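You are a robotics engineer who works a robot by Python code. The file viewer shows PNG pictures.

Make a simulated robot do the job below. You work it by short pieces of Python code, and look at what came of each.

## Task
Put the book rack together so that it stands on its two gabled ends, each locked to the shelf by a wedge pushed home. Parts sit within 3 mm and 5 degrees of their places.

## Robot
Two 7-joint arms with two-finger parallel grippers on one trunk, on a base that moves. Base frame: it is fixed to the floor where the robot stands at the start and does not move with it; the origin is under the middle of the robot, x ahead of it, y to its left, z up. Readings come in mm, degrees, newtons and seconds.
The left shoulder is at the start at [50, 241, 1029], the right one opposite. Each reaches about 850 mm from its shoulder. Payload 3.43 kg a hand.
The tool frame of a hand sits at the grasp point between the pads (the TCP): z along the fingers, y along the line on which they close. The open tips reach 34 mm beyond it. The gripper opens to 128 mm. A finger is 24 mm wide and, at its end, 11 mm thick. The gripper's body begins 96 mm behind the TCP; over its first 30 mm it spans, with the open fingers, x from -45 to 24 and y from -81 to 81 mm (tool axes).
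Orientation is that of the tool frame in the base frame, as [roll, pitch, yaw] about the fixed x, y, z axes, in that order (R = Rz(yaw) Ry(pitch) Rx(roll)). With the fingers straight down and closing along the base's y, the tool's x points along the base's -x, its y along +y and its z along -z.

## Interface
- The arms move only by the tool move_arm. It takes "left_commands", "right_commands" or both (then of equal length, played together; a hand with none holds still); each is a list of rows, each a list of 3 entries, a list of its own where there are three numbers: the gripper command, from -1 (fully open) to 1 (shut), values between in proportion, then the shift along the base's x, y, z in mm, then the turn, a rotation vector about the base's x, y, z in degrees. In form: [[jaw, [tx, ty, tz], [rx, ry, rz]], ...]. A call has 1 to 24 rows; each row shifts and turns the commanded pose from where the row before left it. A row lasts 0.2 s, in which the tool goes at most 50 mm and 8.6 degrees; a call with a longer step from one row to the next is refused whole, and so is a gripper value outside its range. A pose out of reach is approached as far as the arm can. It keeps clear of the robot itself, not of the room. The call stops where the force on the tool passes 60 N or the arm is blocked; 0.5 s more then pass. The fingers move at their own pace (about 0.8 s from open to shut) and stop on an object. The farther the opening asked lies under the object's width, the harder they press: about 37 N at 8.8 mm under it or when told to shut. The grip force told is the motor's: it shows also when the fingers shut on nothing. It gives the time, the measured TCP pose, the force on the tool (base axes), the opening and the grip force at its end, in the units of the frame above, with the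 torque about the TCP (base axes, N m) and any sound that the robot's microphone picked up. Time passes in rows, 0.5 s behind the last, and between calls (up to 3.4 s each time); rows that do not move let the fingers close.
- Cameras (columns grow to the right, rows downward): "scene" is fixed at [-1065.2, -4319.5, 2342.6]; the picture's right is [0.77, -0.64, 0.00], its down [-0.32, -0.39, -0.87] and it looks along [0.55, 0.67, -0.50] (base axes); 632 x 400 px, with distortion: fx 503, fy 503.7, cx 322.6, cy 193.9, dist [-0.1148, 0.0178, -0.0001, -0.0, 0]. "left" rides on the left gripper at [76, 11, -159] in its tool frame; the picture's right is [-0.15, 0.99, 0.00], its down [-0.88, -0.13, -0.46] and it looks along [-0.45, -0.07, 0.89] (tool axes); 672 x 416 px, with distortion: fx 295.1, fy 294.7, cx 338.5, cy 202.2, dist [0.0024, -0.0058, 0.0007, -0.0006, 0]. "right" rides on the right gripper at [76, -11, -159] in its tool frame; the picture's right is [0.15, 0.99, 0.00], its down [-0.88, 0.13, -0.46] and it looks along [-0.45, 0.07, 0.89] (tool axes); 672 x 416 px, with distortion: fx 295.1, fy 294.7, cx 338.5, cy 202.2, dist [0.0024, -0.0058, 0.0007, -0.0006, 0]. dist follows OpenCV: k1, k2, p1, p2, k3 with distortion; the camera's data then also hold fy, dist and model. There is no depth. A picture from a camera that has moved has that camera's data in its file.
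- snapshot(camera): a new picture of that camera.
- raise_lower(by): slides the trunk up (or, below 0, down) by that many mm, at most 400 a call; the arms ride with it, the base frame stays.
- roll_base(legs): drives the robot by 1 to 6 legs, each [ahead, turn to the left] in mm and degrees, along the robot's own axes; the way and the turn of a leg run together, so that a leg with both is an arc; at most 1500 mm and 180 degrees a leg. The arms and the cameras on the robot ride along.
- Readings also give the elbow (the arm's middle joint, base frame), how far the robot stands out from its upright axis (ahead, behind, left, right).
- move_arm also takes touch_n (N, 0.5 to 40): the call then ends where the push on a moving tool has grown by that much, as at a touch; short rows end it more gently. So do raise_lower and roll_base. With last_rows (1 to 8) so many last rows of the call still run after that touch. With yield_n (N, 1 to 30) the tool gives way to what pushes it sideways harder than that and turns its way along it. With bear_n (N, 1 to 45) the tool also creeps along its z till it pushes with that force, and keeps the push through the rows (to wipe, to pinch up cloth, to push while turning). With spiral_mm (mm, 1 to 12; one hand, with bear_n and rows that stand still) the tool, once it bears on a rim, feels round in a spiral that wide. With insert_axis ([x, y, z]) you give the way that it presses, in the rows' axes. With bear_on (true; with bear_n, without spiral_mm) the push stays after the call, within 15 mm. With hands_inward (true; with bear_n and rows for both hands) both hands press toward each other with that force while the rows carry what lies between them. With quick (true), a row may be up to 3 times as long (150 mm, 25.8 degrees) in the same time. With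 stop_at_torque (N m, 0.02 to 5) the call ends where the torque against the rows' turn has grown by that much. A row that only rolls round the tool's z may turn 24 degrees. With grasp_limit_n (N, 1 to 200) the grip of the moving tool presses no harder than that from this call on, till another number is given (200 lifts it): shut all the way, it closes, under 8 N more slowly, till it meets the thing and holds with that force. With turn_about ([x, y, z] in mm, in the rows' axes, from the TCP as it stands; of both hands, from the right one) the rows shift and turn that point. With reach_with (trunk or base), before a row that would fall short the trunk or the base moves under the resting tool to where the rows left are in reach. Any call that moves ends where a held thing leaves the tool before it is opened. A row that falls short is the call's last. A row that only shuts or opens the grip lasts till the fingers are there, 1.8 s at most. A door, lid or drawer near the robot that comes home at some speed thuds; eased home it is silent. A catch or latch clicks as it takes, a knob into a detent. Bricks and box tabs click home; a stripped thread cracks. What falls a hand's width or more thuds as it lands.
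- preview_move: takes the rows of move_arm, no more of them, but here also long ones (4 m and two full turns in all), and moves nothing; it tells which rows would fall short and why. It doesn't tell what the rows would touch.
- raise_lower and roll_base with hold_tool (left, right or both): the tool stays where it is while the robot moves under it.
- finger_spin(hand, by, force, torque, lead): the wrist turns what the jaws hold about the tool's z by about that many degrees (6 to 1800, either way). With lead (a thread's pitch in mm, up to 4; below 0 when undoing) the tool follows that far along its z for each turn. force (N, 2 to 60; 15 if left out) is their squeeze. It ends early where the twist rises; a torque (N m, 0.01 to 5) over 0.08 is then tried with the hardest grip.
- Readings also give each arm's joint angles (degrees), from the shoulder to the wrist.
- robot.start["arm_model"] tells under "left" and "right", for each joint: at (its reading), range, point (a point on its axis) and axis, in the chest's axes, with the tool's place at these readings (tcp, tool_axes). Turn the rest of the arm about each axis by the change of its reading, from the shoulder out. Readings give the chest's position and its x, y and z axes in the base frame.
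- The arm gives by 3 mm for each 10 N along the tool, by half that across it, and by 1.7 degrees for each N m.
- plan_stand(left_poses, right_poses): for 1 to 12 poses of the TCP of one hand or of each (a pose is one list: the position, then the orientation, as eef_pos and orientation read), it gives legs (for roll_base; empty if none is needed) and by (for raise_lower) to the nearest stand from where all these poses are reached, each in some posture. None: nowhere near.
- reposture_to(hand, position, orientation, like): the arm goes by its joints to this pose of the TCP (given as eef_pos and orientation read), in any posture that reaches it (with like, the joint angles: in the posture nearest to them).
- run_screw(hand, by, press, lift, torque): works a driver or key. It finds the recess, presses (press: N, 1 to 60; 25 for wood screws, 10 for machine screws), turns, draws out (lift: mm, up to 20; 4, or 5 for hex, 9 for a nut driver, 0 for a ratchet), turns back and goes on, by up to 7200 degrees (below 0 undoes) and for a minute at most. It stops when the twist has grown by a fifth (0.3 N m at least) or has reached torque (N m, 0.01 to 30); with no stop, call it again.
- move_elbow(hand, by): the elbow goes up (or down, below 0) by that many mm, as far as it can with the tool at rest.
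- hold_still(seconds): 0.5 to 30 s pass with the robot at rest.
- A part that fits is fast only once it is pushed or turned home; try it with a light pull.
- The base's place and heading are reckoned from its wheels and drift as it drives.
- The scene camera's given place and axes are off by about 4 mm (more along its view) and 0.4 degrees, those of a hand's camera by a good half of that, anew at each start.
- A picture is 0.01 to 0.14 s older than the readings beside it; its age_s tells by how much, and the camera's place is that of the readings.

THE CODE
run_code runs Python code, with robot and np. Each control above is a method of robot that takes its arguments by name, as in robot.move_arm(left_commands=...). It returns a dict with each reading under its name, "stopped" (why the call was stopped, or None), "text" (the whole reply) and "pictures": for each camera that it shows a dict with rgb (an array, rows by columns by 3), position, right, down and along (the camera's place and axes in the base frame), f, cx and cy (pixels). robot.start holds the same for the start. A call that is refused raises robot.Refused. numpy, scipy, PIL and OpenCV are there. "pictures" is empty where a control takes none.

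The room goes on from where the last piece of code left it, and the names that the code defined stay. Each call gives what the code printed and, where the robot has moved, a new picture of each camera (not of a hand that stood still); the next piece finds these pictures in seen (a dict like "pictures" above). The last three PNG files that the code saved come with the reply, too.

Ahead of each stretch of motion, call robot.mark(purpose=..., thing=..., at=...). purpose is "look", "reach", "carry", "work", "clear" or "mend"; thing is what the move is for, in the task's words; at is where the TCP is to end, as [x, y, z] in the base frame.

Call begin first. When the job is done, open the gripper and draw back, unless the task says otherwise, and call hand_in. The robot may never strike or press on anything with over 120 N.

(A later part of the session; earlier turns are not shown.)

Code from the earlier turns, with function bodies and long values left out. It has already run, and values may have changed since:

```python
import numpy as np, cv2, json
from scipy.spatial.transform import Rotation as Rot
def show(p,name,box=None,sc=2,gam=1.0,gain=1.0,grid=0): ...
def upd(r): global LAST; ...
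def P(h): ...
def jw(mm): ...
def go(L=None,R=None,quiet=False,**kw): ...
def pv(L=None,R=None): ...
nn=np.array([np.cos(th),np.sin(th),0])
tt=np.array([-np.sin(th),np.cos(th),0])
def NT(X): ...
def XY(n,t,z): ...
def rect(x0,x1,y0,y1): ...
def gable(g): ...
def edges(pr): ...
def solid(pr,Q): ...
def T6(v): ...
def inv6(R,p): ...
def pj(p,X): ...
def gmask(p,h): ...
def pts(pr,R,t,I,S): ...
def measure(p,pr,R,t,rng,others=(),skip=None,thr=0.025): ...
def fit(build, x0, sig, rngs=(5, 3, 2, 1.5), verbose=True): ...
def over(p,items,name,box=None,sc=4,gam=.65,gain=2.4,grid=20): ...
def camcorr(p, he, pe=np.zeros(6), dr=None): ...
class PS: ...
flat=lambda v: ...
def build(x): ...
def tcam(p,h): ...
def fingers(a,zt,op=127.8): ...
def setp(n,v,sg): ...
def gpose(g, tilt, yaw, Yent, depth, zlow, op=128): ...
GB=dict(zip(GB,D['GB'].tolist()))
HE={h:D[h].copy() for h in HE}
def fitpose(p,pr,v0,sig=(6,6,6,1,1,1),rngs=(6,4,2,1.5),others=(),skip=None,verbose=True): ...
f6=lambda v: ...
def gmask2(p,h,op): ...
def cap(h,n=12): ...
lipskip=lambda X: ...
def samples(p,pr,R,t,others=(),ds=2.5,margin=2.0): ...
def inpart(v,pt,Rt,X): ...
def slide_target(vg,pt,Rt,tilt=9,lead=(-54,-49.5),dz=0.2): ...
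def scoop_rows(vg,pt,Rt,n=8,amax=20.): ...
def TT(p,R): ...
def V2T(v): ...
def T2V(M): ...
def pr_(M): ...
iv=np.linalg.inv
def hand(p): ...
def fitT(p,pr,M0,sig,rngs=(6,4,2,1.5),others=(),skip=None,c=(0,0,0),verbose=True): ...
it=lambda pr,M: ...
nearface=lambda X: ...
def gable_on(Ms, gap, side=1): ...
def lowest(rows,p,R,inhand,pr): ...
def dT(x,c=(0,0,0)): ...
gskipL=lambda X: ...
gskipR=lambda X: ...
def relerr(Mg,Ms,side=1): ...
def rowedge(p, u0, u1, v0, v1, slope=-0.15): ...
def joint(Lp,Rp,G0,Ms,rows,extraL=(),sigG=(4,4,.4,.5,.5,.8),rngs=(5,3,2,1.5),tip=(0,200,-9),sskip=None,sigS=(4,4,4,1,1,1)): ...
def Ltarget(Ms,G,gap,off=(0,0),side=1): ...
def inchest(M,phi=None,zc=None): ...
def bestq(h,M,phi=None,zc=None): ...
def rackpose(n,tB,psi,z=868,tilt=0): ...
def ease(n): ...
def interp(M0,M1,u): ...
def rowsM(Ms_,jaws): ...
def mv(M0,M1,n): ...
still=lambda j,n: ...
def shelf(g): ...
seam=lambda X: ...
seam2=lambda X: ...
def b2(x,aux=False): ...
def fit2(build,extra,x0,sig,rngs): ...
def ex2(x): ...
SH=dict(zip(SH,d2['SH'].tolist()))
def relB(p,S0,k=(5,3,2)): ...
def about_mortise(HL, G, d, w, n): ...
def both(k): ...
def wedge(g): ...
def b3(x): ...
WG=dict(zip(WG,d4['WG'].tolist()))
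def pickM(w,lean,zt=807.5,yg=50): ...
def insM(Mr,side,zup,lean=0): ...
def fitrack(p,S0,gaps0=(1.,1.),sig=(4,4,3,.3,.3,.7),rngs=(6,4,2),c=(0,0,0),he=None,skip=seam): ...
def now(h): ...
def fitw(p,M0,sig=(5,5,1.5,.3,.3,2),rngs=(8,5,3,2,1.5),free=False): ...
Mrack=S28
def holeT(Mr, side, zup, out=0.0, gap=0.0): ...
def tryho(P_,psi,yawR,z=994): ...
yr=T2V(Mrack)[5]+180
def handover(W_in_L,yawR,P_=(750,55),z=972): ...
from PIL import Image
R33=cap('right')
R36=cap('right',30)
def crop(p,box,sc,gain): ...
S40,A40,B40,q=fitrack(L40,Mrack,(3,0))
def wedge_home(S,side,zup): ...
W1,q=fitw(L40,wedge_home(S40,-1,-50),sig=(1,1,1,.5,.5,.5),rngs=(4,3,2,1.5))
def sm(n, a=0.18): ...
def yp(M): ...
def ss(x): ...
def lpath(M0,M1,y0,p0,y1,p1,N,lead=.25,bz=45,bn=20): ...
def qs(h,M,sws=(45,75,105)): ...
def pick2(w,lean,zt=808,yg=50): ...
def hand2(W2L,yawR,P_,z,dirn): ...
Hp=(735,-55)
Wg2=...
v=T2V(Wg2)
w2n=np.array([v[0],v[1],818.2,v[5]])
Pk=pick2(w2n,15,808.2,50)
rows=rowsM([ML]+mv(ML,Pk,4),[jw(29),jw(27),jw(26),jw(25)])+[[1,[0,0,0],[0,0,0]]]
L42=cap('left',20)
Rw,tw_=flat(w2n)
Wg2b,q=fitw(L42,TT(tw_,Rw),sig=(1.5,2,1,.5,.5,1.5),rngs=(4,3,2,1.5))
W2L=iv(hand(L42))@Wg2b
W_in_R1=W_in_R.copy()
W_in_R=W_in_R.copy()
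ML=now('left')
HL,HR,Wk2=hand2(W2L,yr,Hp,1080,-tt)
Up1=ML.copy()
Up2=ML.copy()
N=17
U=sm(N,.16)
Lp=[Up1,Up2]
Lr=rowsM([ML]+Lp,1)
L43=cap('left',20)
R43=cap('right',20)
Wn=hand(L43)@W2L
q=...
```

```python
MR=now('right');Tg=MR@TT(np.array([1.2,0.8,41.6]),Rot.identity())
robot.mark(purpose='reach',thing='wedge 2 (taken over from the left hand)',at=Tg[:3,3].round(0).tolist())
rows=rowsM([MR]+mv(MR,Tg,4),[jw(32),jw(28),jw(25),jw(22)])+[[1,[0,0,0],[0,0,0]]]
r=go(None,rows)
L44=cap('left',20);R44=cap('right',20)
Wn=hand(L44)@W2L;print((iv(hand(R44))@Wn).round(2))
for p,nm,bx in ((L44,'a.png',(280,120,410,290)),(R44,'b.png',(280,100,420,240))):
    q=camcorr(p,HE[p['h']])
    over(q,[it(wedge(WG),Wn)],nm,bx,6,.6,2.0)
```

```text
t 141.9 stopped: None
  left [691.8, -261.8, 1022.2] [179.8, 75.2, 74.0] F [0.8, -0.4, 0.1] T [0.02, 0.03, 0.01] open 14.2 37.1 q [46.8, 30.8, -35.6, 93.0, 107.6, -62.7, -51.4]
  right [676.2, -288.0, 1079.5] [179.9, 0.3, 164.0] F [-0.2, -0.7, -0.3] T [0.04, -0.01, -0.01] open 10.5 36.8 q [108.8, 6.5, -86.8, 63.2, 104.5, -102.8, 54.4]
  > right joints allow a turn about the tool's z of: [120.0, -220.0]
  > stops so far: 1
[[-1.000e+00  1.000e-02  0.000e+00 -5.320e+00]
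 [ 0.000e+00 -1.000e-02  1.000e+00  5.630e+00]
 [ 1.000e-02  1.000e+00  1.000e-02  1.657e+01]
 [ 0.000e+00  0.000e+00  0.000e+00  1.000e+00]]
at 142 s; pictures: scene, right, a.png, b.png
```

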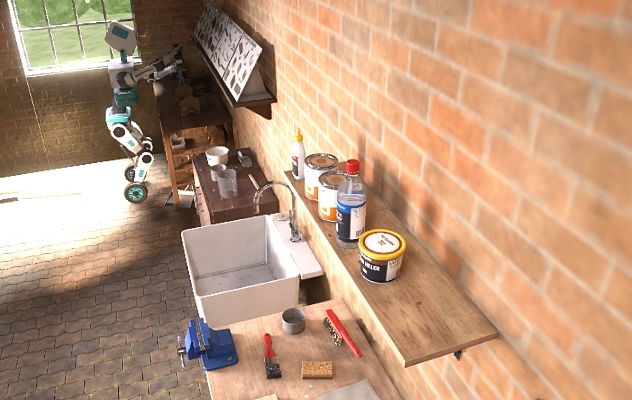

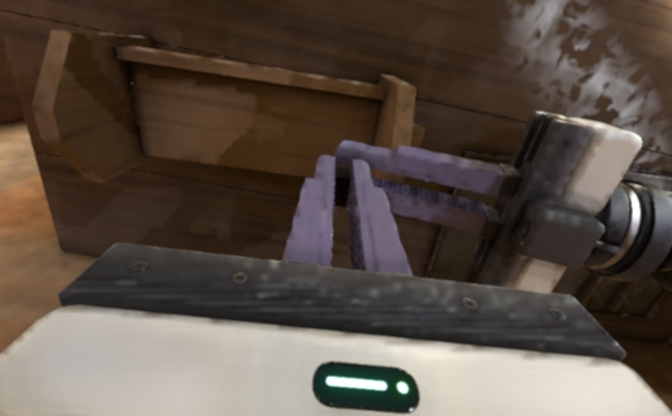

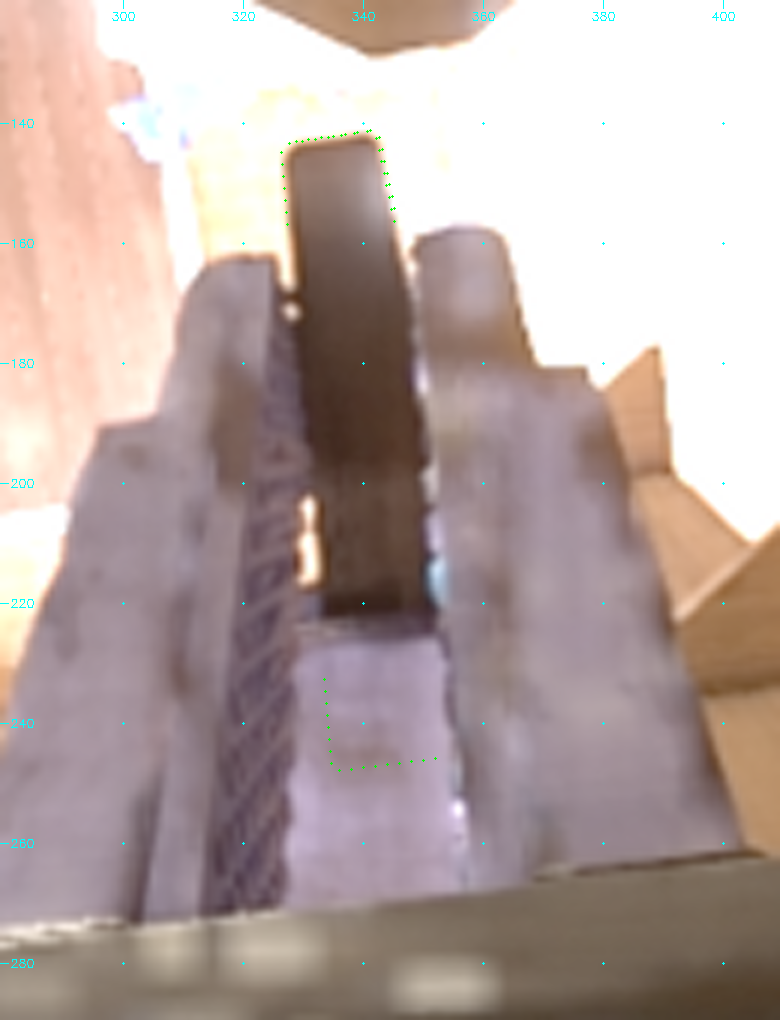

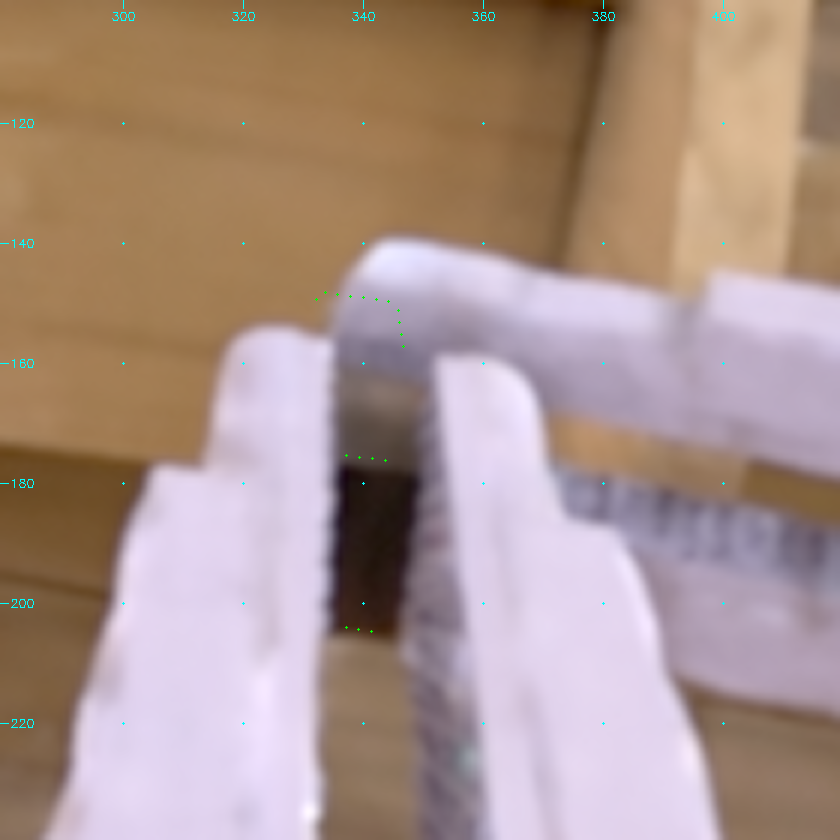

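```python
S44,A44,B44,q=fitrack(R44,Mrack,(3.2,0.))
W_in_R=W_in_R1.copy();W_in_R[0,3]=-6.0;W_in_R[2,3]=16.6
ML=now('left');MR=now('right')
Lend=TT(XY(738,118,1012),Rot.from_rotvec(np.radians(20)*nn*(1))*Rot.from_matrix(ML[:3,:3]))
if Lend[2,2]>ML[2,2]: Lend=TT(Lend[:3,3],Rot.from_rotvec(-np.radians(20)*nn)*Rot.from_matrix(ML[:3,:3]))
Lp=[]
for u in sm(8,.3):
    M=interp(ML,Lend,ss((u-.2)/.8));M[:3,3]=ML[:3,3]+(Lend[:3,3]-ML[:3,3])*u+np.array([0,0,14])*np.sin(np.pi*u);Lp.append(M)
Lr=[[jw(30),[0,0,0],[0,0,0]]]+rowsM([ML]+Lp,jw(36))
Pre=holeT(Mrack,1,14,2.0,3.4)@iv(W_in_R)
Top=Pre.copy();Top[:3,3]+=-14*tt;Top[2,3]=1085
from scipy.interpolate import PchipInterpolator
kn=np.array([MR[:3,3],MR[:3,3]+(Top[:3,3]-MR[:3,3])*.5+[0,0,10],Top[:3,3]+45*tt+[0,0,8],Top[:3,3]+3*tt+[0,0,-4],Top[:3,3]+[0,0,-45],Pre[:3,3]+[0,0,25]-4*tt,Pre[:3,3]])
sl=np.r_[0,np.cumsum(np.linalg.norm(np.diff(kn,axis=0),axis=1))];sp_=PchipInterpolator(sl/sl[-1],kn)
Rp=[]
for u in sm(18,.22):
    M=interp(MR,Pre,ss(np.clip((u-.02)/.85,0,1))*.3+.7*np.clip((u-.02)/.85,0,1));M[:3,3]=sp_(u);Rp.append(M)
Rp[-1]=Pre
Rr=still(1,2)+rowsM([MR]+Rp,1)
for rows in (Lr,Rr): print(max(np.linalg.norm(r[1]) for r in rows),max(np.linalg.norm(r[2]) for r in rows))
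for M in Rp[7:]: print(NT(M[:3,3]).round(0),'tip in rack',(iv(Mrack)@M@W_in_R@[0,74,-6,1])[:3].round(1))
for M in Lp: print(NT(M[:3,3]+34*M[:3,2]).round(0),end='')
print('\npeak above tenon top',GB['pk']-SH['T']/2,'face',SH['L']+GB['T']+3.4)
r=pv(Lr,Rr)
```

```text
rack [758.11, -153.48, 861.68, 0.06, -0.06, -177.41] gaps [1.9  0.11] [0.43 0.37] lean [-0.46  0.06]
25.513580068492963 6.321975218658886
31.745434532434057 8.539389686995216
[ 755. -234. 1093.] tip in rack [  1.7  72.6 140.3]
[ 760. -263. 1093.] tip in rack [ -1.6 101.  140.6]
[ 765. -292. 1093.] tip in rack [ -4.1 129.3 140.7]
[ 768. -322. 1092.] tip in rack [ -4.5 158.4 140.1]
[ 768. -353. 1083.] tip in rack [ -1.5 188.1 131. ]
[ 768. -357. 1059.] tip in rack [ -0.2 191.6 106.5]
[ 768. -356. 1027.] tip in rack [  0.6 190.5  75.1]
[ 768. -350. 1001.] tip in rack [  0.5 183.9  48.8]
[ 768. -346.  982.] tip in rack [  0.3 180.1  29.7]
[ 768. -344.  970.] tip in rack [  0.2 178.3  17.9]
[ 768. -343.  966.] tip in rack [  0.2 177.6  13.5]
[ 741.  -52. 1015.][ 741.  -35. 1018.][ 741.  -10. 1021.][ 740.   15. 1019.][ 740.   41. 1012.][ 740.   67. 1002.][740.  84. 995.][740.  90. 993.]
peak above tenon top 112.08890564576036 face 170.3672906750488
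every row is in reach
at 142 s; pictures: scene
```

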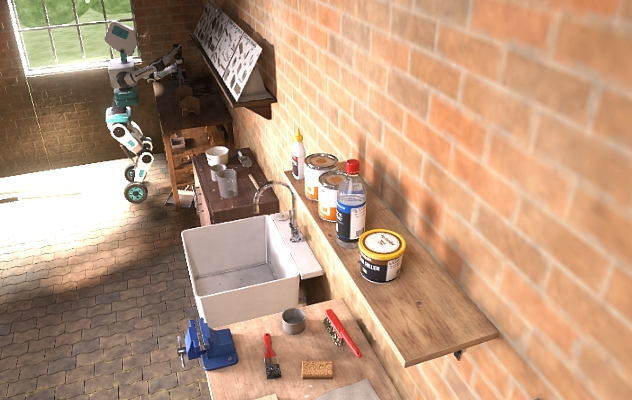

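```python
robot.mark(purpose='carry',thing='wedge 2 to the right tenon hole',at=Pre[:3,3].round(0).tolist())
r=go(Lr,Rr)
L45=cap('left',20);R45=cap('right',20)
S45,A45,B45,q=fitrack(R45,Mrack,(2.6,0.))
Wn=hand(R45)@W_in_R
over(q,[it(wedge(WG),Wn),it(shelf(SH),S45),it(gable(GB),A45)],'b.png',(250,80,450,270),5,.6,2.0)
show(q,'c.png',(315,125,365,185),18,.7,2.6,5)
print('tip in rack',(iv(S45)@Wn@[0,WG['l'],-WG['c']/2,1]).round(2))
S45l,A45l,B45l,ql=fitrack(L45,Mrack,(2.6,0.))
W1b,ql=fitw(L45,S45l@iv(S40)@W1,sig=(1,2,1,.5,.5,.5),rngs=(4,3,2,1.5))
print('w1 head',(iv(S45l)@W1b@[0,0,-WG['c']/2,1]).round(2))
c_=pj(ql,W1b[:3,3][None])[0][0];bx=(int(c_[0])-60,max(0,int(c_[1])-75),int(c_[0])+60,int(c_[1])+35)
over(ql,[it(wedge(WG),W1b),it(shelf(SH),S45l),it(gable(GB),B45l)],'a.png',bx,8,.6,2.2)
```

```text
t 146.7 stopped: None
  left [737.6, -125.5, 1010.9] [177.9, 55.2, 72.1] F [0.5, 0.9, -0.2] T [-0.01, 0.04, 0.01] open 36.3 0.1 q [53.7, 46.8, -35.0, 91.5, 108.9, -81.1, -52.3]
  right [617.5, -573.6, 967.2] [179.9, 3.4, -106.2] F [1.2, -1.0, -0.4] T [0.0, 0.03, 0.01] open 10.5 36.6 q [94.2, 44.2, -86.0, 72.6, 94.0, -96.2, -65.4]
  > left joints allow a turn about the tool's z of: [120.0, -230.0]
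  > right joints allow a turn about the tool's z of: [240.0, -100.0]
  > stops so far: 1
 rack [757.84, -156.7, 860.95, 0.04, -0.01, -177.6] gaps [2.6 0. ] [0.24 1.5 ] lean [0.05 0.  ]
tip in rack [ -2.92 176.45  16.25   1.  ]
 rack [757.36, -157.38, 861.26, -0.13, 0.1, -177.21] gaps [2.57 0.53] [1.48 0.42] lean [-0.42 -0.37]
n [34] rms 0.26
 wedge [743.62, 21.07, 884.09, -89.78, 4.12, 92.78] change [ 0.26 -0.15 -1.34  0.24  0.08 -0.06  0.  ] [0.93 0.71 0.19 0.3  0.48 0.46 0.01]
w1 head [  -0.82 -178.96   22.39    1.  ]
at 147 s; pictures: scene, right, left, b.png, c.png, a.png
```

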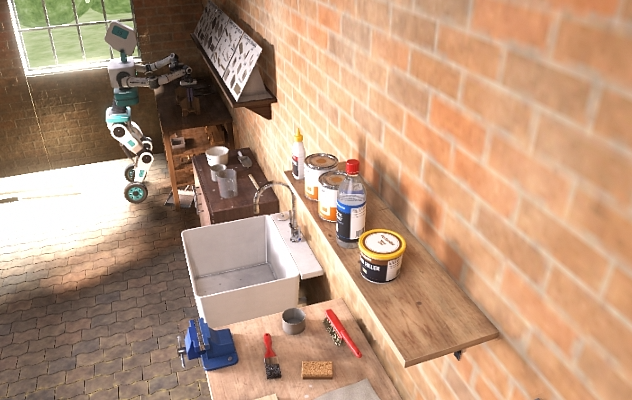

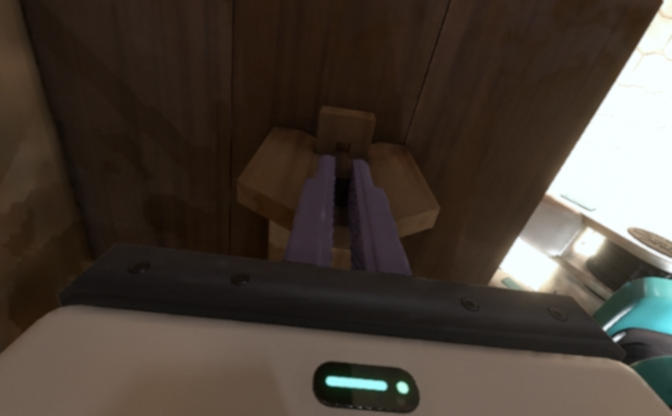

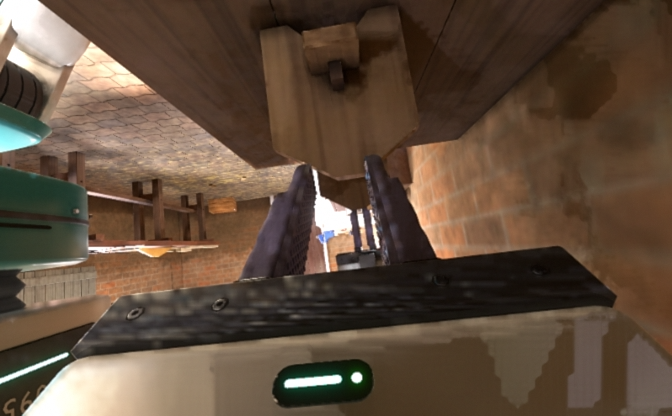

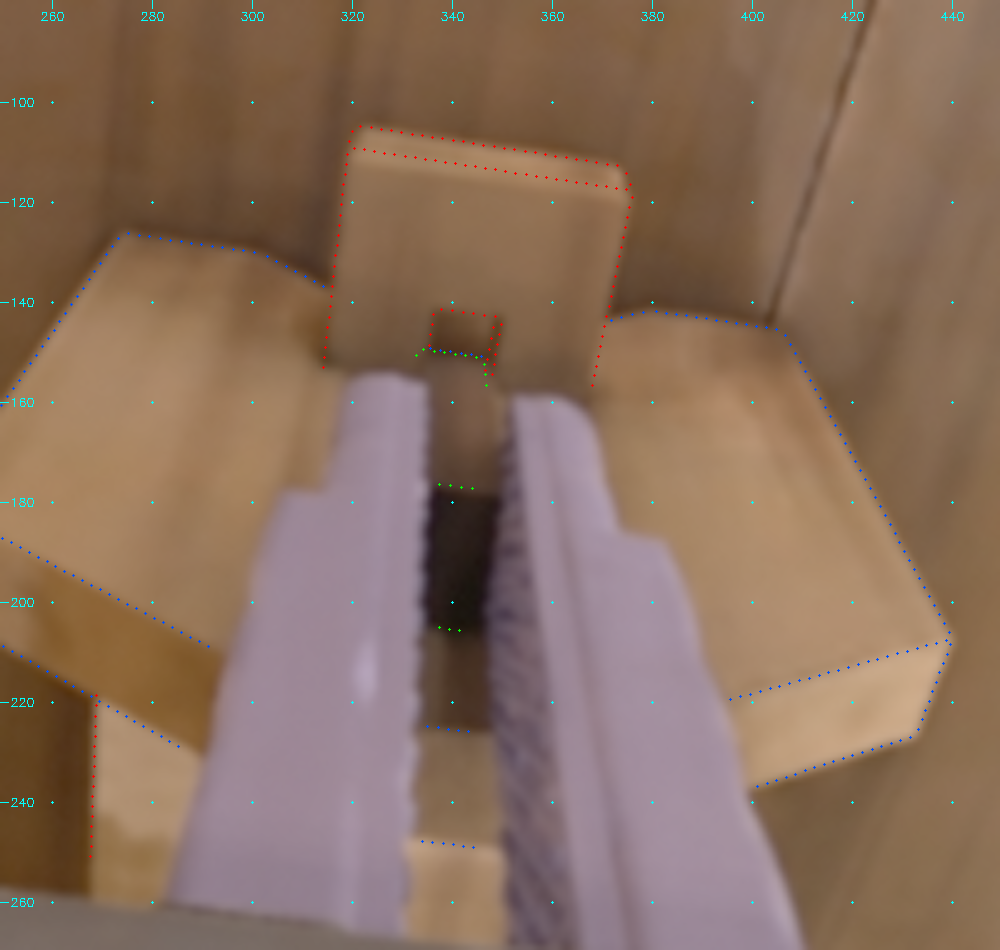

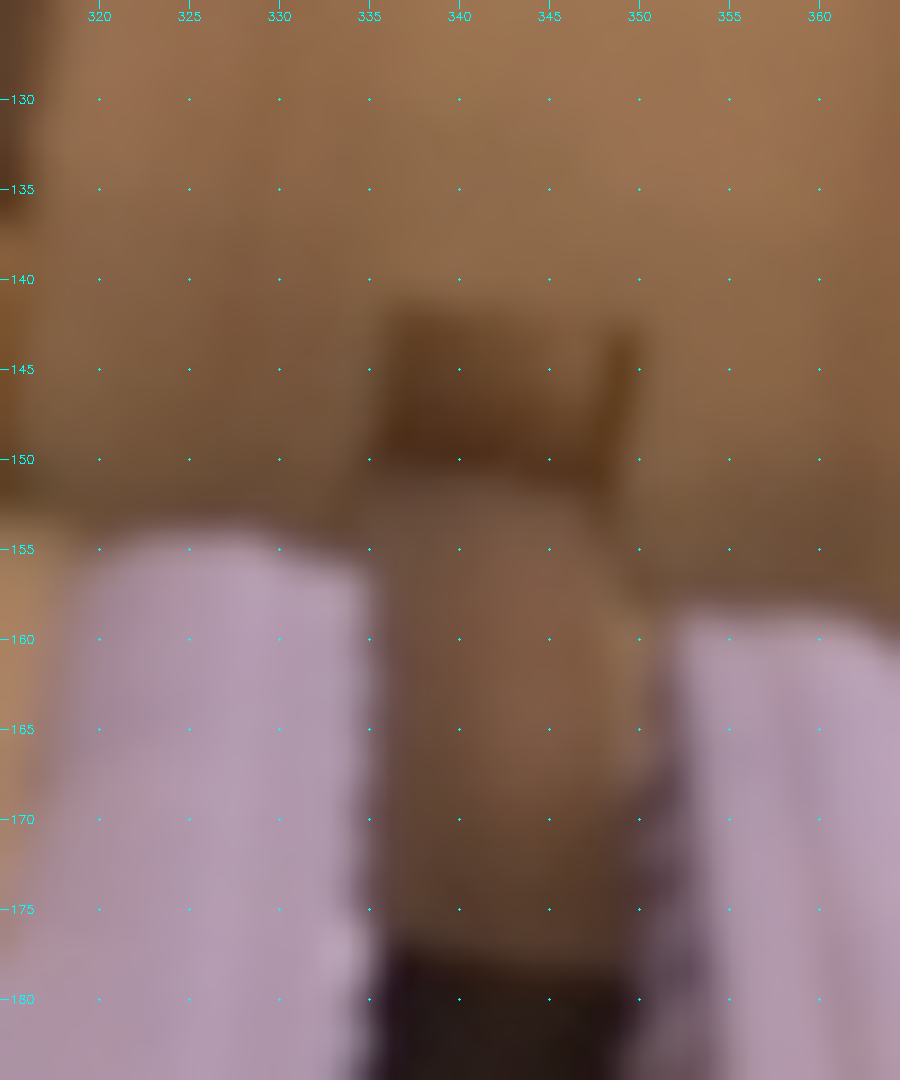

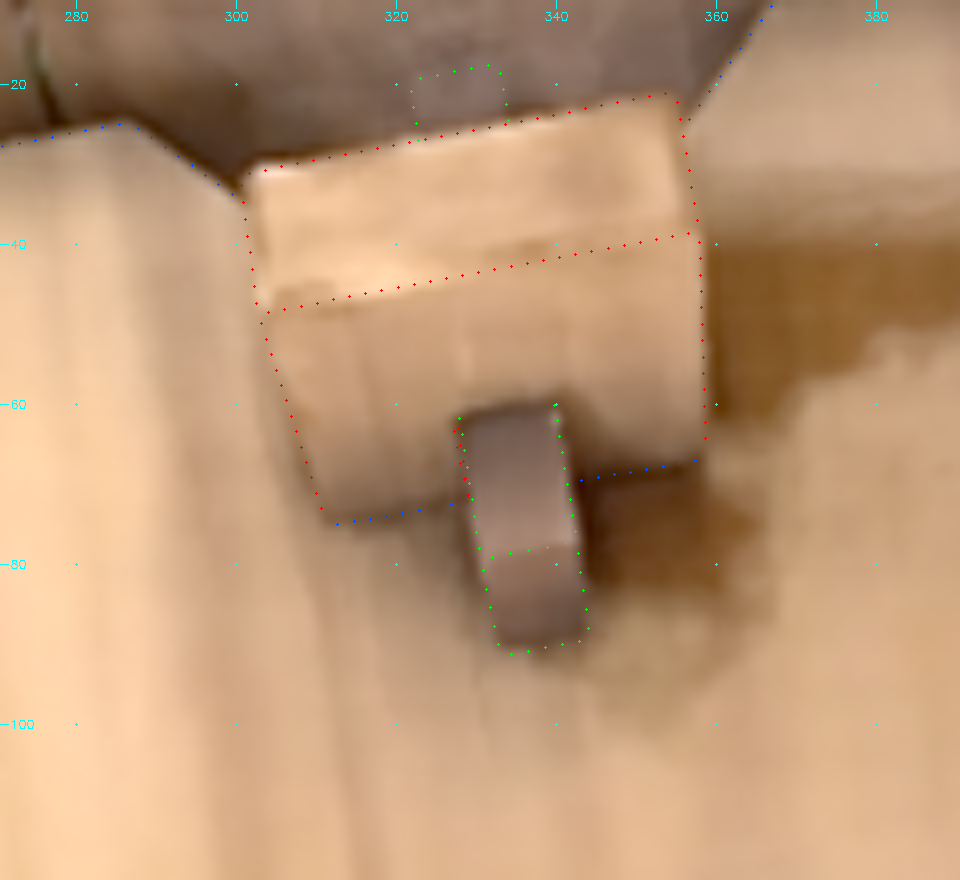

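```python
MR=now('right');ex=S45[:3,0];ey=S45[:3,1];ez=np.array([0,0,1.])
def off(d):  # d: descent from here; tenon top at d=16
    x=1.9*min(1,d/9);y=0.6*min(1,d/9)-max(0,d-29)*0.118
    return x*ex+y*ey-d*ez
ds=[0,4.5,9,14,19,24,29,34,39,44,48,52,55,58,60.5,63,65,67,69,71]
rows=[[1,(off(b)-off(a)).tolist(),[0,0,0]] for a,b in zip(ds[:-1],ds[1:])]
robot.mark(purpose='work',thing='wedge 2 into the right tenon hole',at=(MR[:3,3]+off(63)).round(0).tolist())
r=go(None,rows,touch_n=10)
print(NT(P('right')).round(1))
def look2(S0,g0,nm='b.png'):
    p=cap('right',20);S,A,B,q=fitrack(p,S0,(g0,0.),sig=(2,3,1.0,.2,.2,.5),rngs=(4,3,2))
    Wn=hand(p)@W_in_R;print('head in rack',(iv(S)@Wn@[0,0,-WG['c']/2,1])[:3].round(2),'by TCP',round((Wn@[0,0,-WG['c']/2,1])[2]-862,2))
    over(q,[it(wedge(WG),Wn),it(shelf(SH),S),it(gable(GB),A)],nm,(190,90,490,290),4,.6,2.2);return p,S
R46,S46=look2(S45,1.)
```

```text
t 151.0 stopped: stopped in row 19 (right hand): the force on the tool changed by as much as was asked; the commanded pose now lies on the row's line, as far along as the tool got
  left [737.5, -125.5, 1011.2] [177.9, 55.2, 72.1] F [0.5, -0.1, -0.2] T [0.02, 0.0, 0.02] open 36.3 0.1 q [53.7, 46.8, -35.0, 91.5, 108.9, -81.1, -52.3]
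  right [616.0, -569.9, 902.8] [179.9, 3.3, -106.2] F [-0.6, -2.5, 2.0] T [-0.04, 0.01, 0.0] open 10.5 37.0 q [87.3, 44.9, -86.5, 74.6, 90.8, -89.8, -64.8]
  > right joints allow a turn about the tool's z of: [230.0, -100.0]
  > stops so far: 1
  > stopped in row 19 (right hand): the force on the tool changed by as much as was asked; the commanded pose now lies on the row's line, as far along as the tool got
[ 766.8 -341.   902.8]
 rack [757.43, -156.79, 860.72, 0.02, 0.05, -177.33] gaps [-0.44  0.  ] [0.22 1.5 ] lean [0.7 0. ]
head in rack [ -1.07 177.46  26.17] by TCP 24.95
at 151 s; pictures: scene, right, b.png
```

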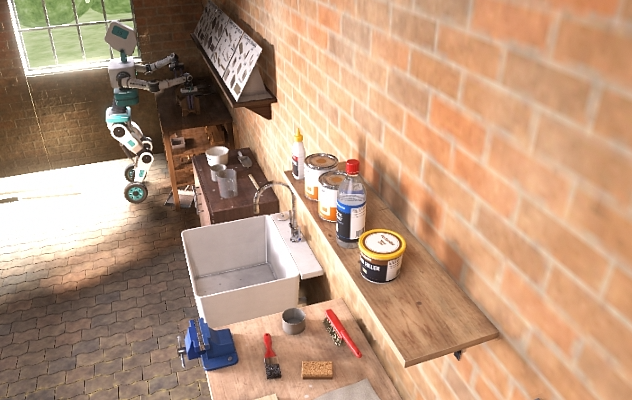

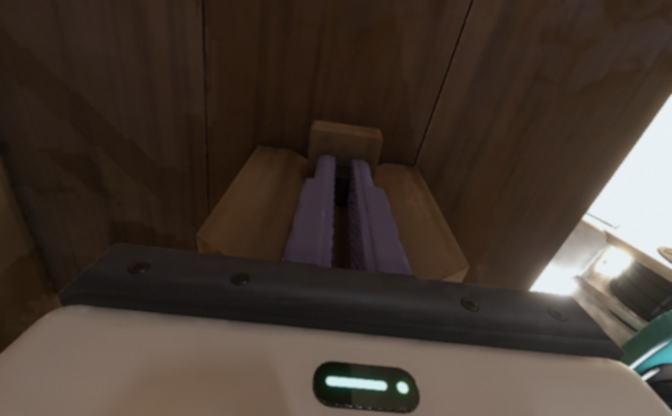

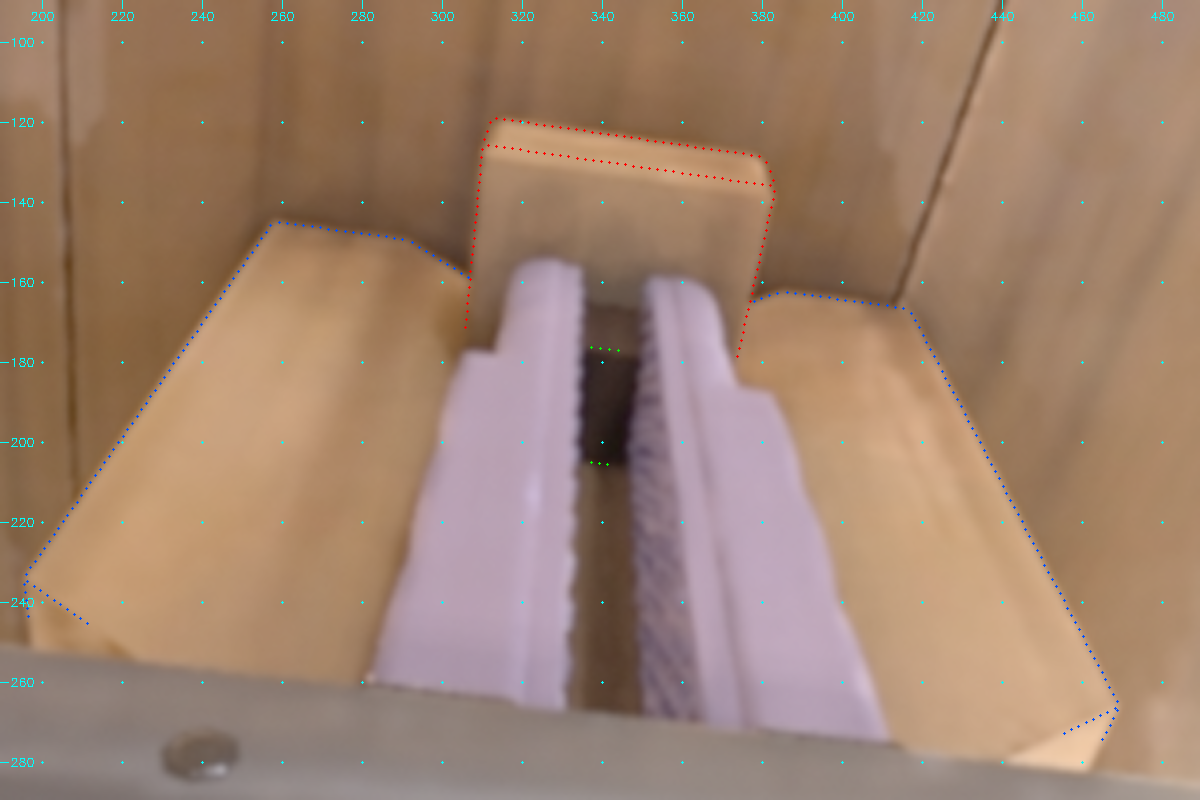

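```python
robot.mark(purpose='work',thing='push wedge 2 home',at=(P('right')-[0,0,4]).round(0).tolist())
def junc(p):
    im=np.asarray(p['rgb'],float).sum(2)
    a=im[160:173,339:346].mean(1);hi=a[:2].mean();lo=a[-2:].mean();j=160-.5+((a-lo)/(hi-lo)).sum()
    b=im[116:134,338:350].mean(1);g=np.diff(b);k=np.argmax(g);g2=np.clip(g[k-2:k+3],0,None);e=116+.5+k-2+(g2*np.arange(5)).sum()/g2.sum()
    return round(j,2),round(e,2)
print(junc(R46),junc(R33),junc(R36))
r=go(None,still(1,5),bear_n=20,insert_axis=[0,0,-1],quiet=True);print(r['t'],NT(P('right')).round(1),r['right_force'],junc(cap('right',12)))
r=upd(robot.hold_still(seconds=1.0));print(r['t'],NT(P('right')).round(1),r['right_force'],junc(cap('right',12)))
```

```text
(np.float64(163.7), np.float64(123.46)) (np.float64(161.51), np.float64(124.91)) (np.float64(162.83), np.float64(125.91))
152.1 [ 766.9 -342.   901.9] [-3.3, -5.9, 17.8] (np.float64(164.19), np.float64(123.88))
153.1 [ 767.1 -342.1  901.4] [-3.5, -4.2, 17.4] (np.float64(164.3), np.float64(124.04))
at 153 s; pictures: scene
```

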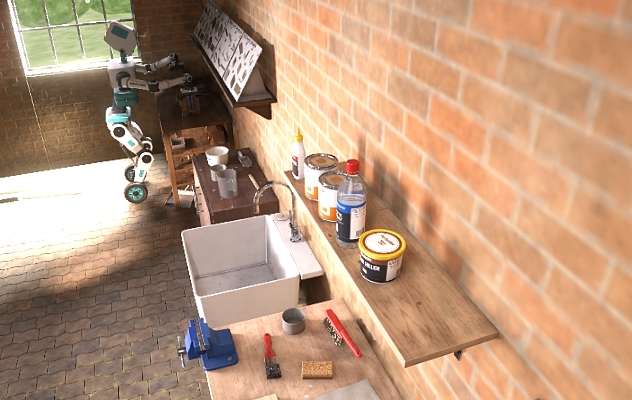

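```python
L47=cap('left',30)
def prof(p,u0,u1,v0,v1,slope=-0.15):
    im=np.asarray(p['rgb'],np.float32).sum(2);us=np.arange(u0,u1+1.);vs=np.arange(v0,v1,.25)
    return vs,np.array([cv2.remap(im,us[None].astype(np.float32),(v+slope*(us-us.mean()))[None].astype(np.float32),cv2.INTER_CUBIC).mean() for v in vs])
def edge(p,u0,u1,v0,v1):
    vs,a=prof(p,u0,u1,v0,v1);g=np.abs(np.gradient(a));g=np.clip(g-.4*g.max(),0,None);return round(float((g*vs).sum()/g.sum()),2)
for nm,p in (('45',L45),('47',L47)):
    print(nm,'junction',edge(p,331,337,57,65),'head outer',edge(p,334,340,74,83),'head inner',edge(p,336,341,87,95),'tenon low',edge(p,312,348,22,30))
Image.fromarray(np.hstack([crop(p,(315,45,360,100),14,2.2) for p in (L45,L47)])).save('a.png')
S47l,_,_,ql=fitrack(L47,S45l,(0.,0.))
W1c,ql=fitw(L47,S47l@iv(S40)@W1,sig=(1,2,1,.5,.5,.5),rngs=(4,3,2,1.5))
print('w1 head',(iv(S47l)@W1c@[0,0,-WG['c']/2,1]).round(2))
```

```text
45 junction 59.71 head outer 78.19 head inner 92.15 tenon low 25.71
47 junction 59.68 head outer 78.97 head inner 92.07 tenon low 25.85
 rack [756.71, -158.54, 861.18, -0.18, 0.12, -177.34] gaps [0.17 0.39] [1.46 0.43] lean [-0.41 -0.37]
n [36] rms 0.3
 wedge [743.12, 19.77, 884.71, -89.65, 3.88, 92.73] change [ 0.22 -0.67 -0.98  0.38 -0.   -0.25  0.  ] [0.9  0.72 0.2  0.32 0.48 0.42 0.01]
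w1 head [  -0.56 -178.83   22.92    1.  ]
at 153 s; pictures: a.png
```

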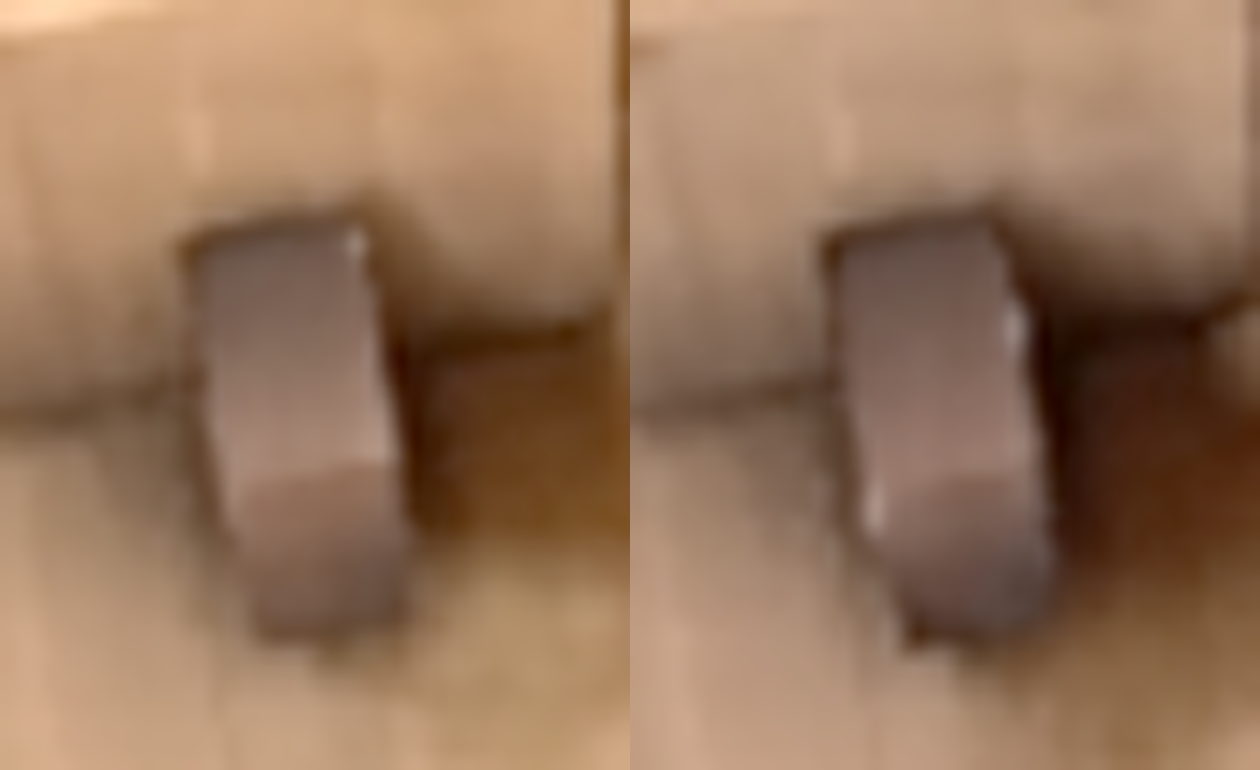

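```python
r=go(None,[[1,[0,0,dz],[0,0,0]] for dz in (3.5,3,1.5)]+still(1,2),quiet=True)
def w1state():
    p=cap('left',30);j=edge(p,331,337,57,65);h=edge(p,334,340,74,85)
    return p,(j,h,round(h-j,2))
print(r['t'],NT(P('right')).round(1),r['right_force'],junc(cap('right',12)),w1state()[1])
r=upd(robot.hold_still(seconds=6));L48,s=w1state();print(r['t'],NT(P('right')).round(1),r['right_force'],junc(cap('right',12)),s)
Image.fromarray(np.hstack([crop(p,(320,45,355,100),14,2.2) for p in (L45,L47,L48)])).save('a.png')
```

```text
154.2 [ 767.1 -341.5  901.8] [-0.9, -4.5, 3.7] (np.float64(164.63), np.float64(124.07)) (59.84, 79.09, 19.25)
160.2 [ 767.  -341.5  901.6] [-0.3, -4.5, 4.1] (np.float64(164.64), np.float64(124.13)) (59.93, 80.01, 20.08)
at 160 s; pictures: scene, a.png
```

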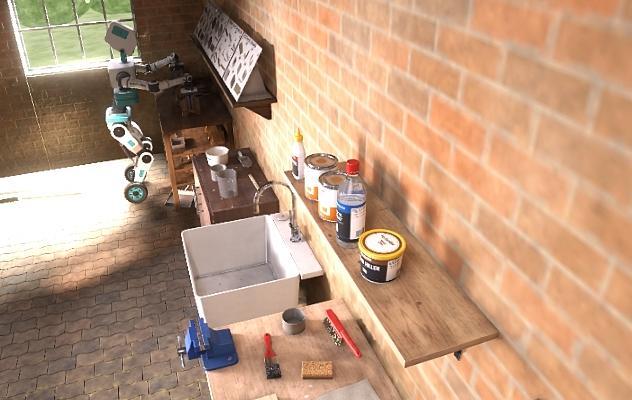

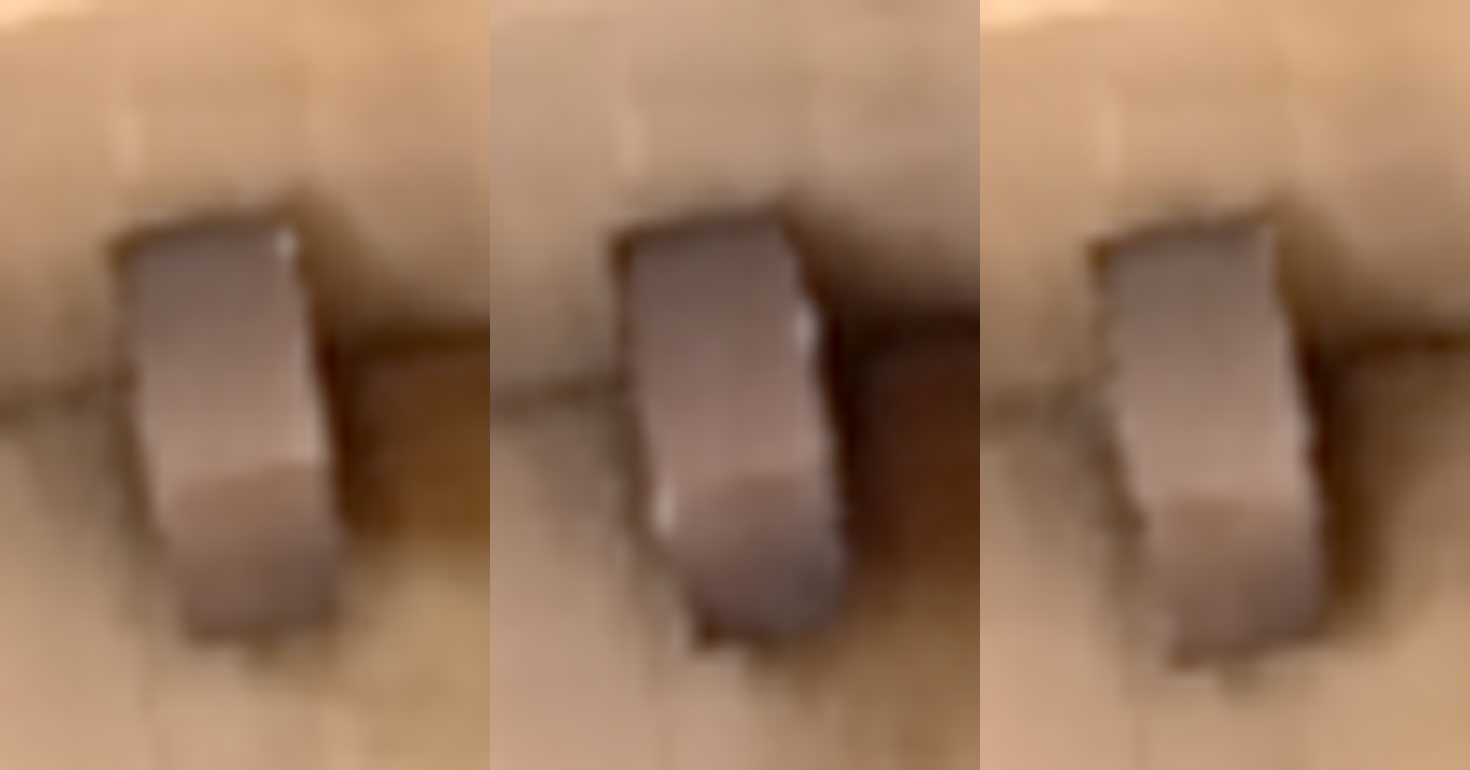

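```python
robot.mark(purpose='work',thing='try wedge 2 with a light pull',at=(P('right')+[0,0,1.5]).round(0).tolist())
Ra=cap('right',20)
r=go(None,[[1,[0,-0.5,2.5],[0,0,0]],[1,[0,-0.3,2.0],[0,0,0]],[1,[0,0,1.0],[0,0,0]]]+still(1,3),quiet=True)
Rb=cap('right',20)
print(r['t'],NT(P('right')).round(1),r['right_force'],r['right_wrist_torque'],junc(Ra),junc(Rb),w1state()[1])
for p in (Ra,Rb):
    S,A,B,q=fitrack(p,S46,(0.,0.),sig=(2,3,3,.5,.2,.5),rngs=(4,3,2));print('head in rack',(iv(S)@hand(p)@W_in_R@[0,0,-WG['c']/2,1])[:3].round(2))
```

```text
161.5 [ 766.8 -340.1  902.9] [0.4, -1.0, -5.8] [-0.07, 0.04, 0.0] (np.float64(164.61), np.float64(124.13)) (np.float64(164.47), np.float64(124.09)) (59.93, 79.99, 20.06)
 rack [757.74, -156.63, 861.52, -0.03, 0.08, -177.33] gaps [-0.42  0.  ] [0.22 1.5 ] lean [0.28 0.  ]
head in rack [ -1.1  177.57  24.06]
 rack [757.43, -155.75, 862.68, 0.08, 0.03, -177.27] gaps [-0.41  0.  ] [0.22 1.5 ] lean [0.36 0.  ]
head in rack [ -1.22 177.56  24.16]
at 162 s; pictures: scene
```

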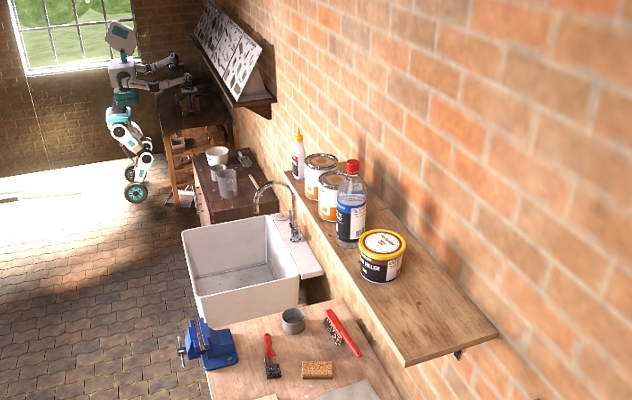

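```python
MR=now('right');ey=S46[:3,1]
up=[(1*ey+np.array([0,0,12])),(7*ey+np.array([0,0,28])),(20*ey+np.array([0,0,34])),(26*ey+np.array([0,0,24])),(14*ey+np.array([0,0,8]))]
rows=[[1,[0,0,-2.2],[0,0,0]],[1,[0,0,-1.6],[0,0,0]],[1,[0,0,0],[0,0,0]],[jw(30),[0,0,0],[0,0,0]]]+[[jw(o),u.tolist(),[0,0,0]] for u,o in zip(up,(34,44,56,66,70))]
robot.mark(purpose='clear',thing='wedge 2 and the book rack',at=(MR[:3,3]+np.sum(up,0)-[0,0,3.8]).round(0).tolist())
r=go(None,rows)
R49=cap('right',30);L49,s=w1state();print('w1',s)
S49,A49,B49,q=fitrack(R49,S46,(0.,0.))
W2,q=fitw(R49,holeT(S49,1,-49,0,0),sig=(1,3,1,.5,.5,.5),rngs=(4,3,2,1.5))
print('w2 head',(iv(S49)@W2@[0,0,-WG['c']/2,1]).round(2))
over(q,[it(wedge(WG),W2),it(shelf(SH),S49),it(gable(GB),A49)],'a.png',(240,110,440,290),5,.6,2.4)
show(q,'b.png',(305,140,375,215),14,.6,2.6,10);
```

```text
t 164.1 stopped: None
  left [736.6, -125.9, 1012.0] [177.8, 55.2, 72.1] F [0.8, -0.3, 0.5] T [0.0, 0.01, 0.02] open 36.3 0.0 q [53.9, 46.8, -35.0, 91.5, 109.0, -81.2, -52.2]
  right [596.4, -634.4, 1006.4] [-180.0, 3.8, -106.1] F [0.5, -0.4, -0.1] T [0.02, 0.0, 0.0] open 69.9 0.1 q [97.8, 46.9, -83.9, 64.5, 93.4, -102.1, -75.9]
  > right joints allow a turn about the tool's z of: [250.0, -90.0]
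  > stops so far: 1
w1 (60.12, 79.96, 19.84)
 rack [757.25, -156.52, 860.51, 0.03, 0.02, -177.2] gaps [-0.67  0.  ] [0.46 1.5 ] lean [0.13 0.  ]
n [26] rms 0.3
 wedge [771.74, -333.33, 884.59, -90.16, 3.87, -87.17] change [ 0.1   0.31 -0.1  -0.18 -0.03  0.01  0.  ] [0.85 1.73 0.26 0.41 0.49 0.49 0.01]
w2 head [-2.0000e-02  1.7732e+02  2.4020e+01  1.0000e+00]
at 164 s; pictures: scene, right, a.png, b.png
```

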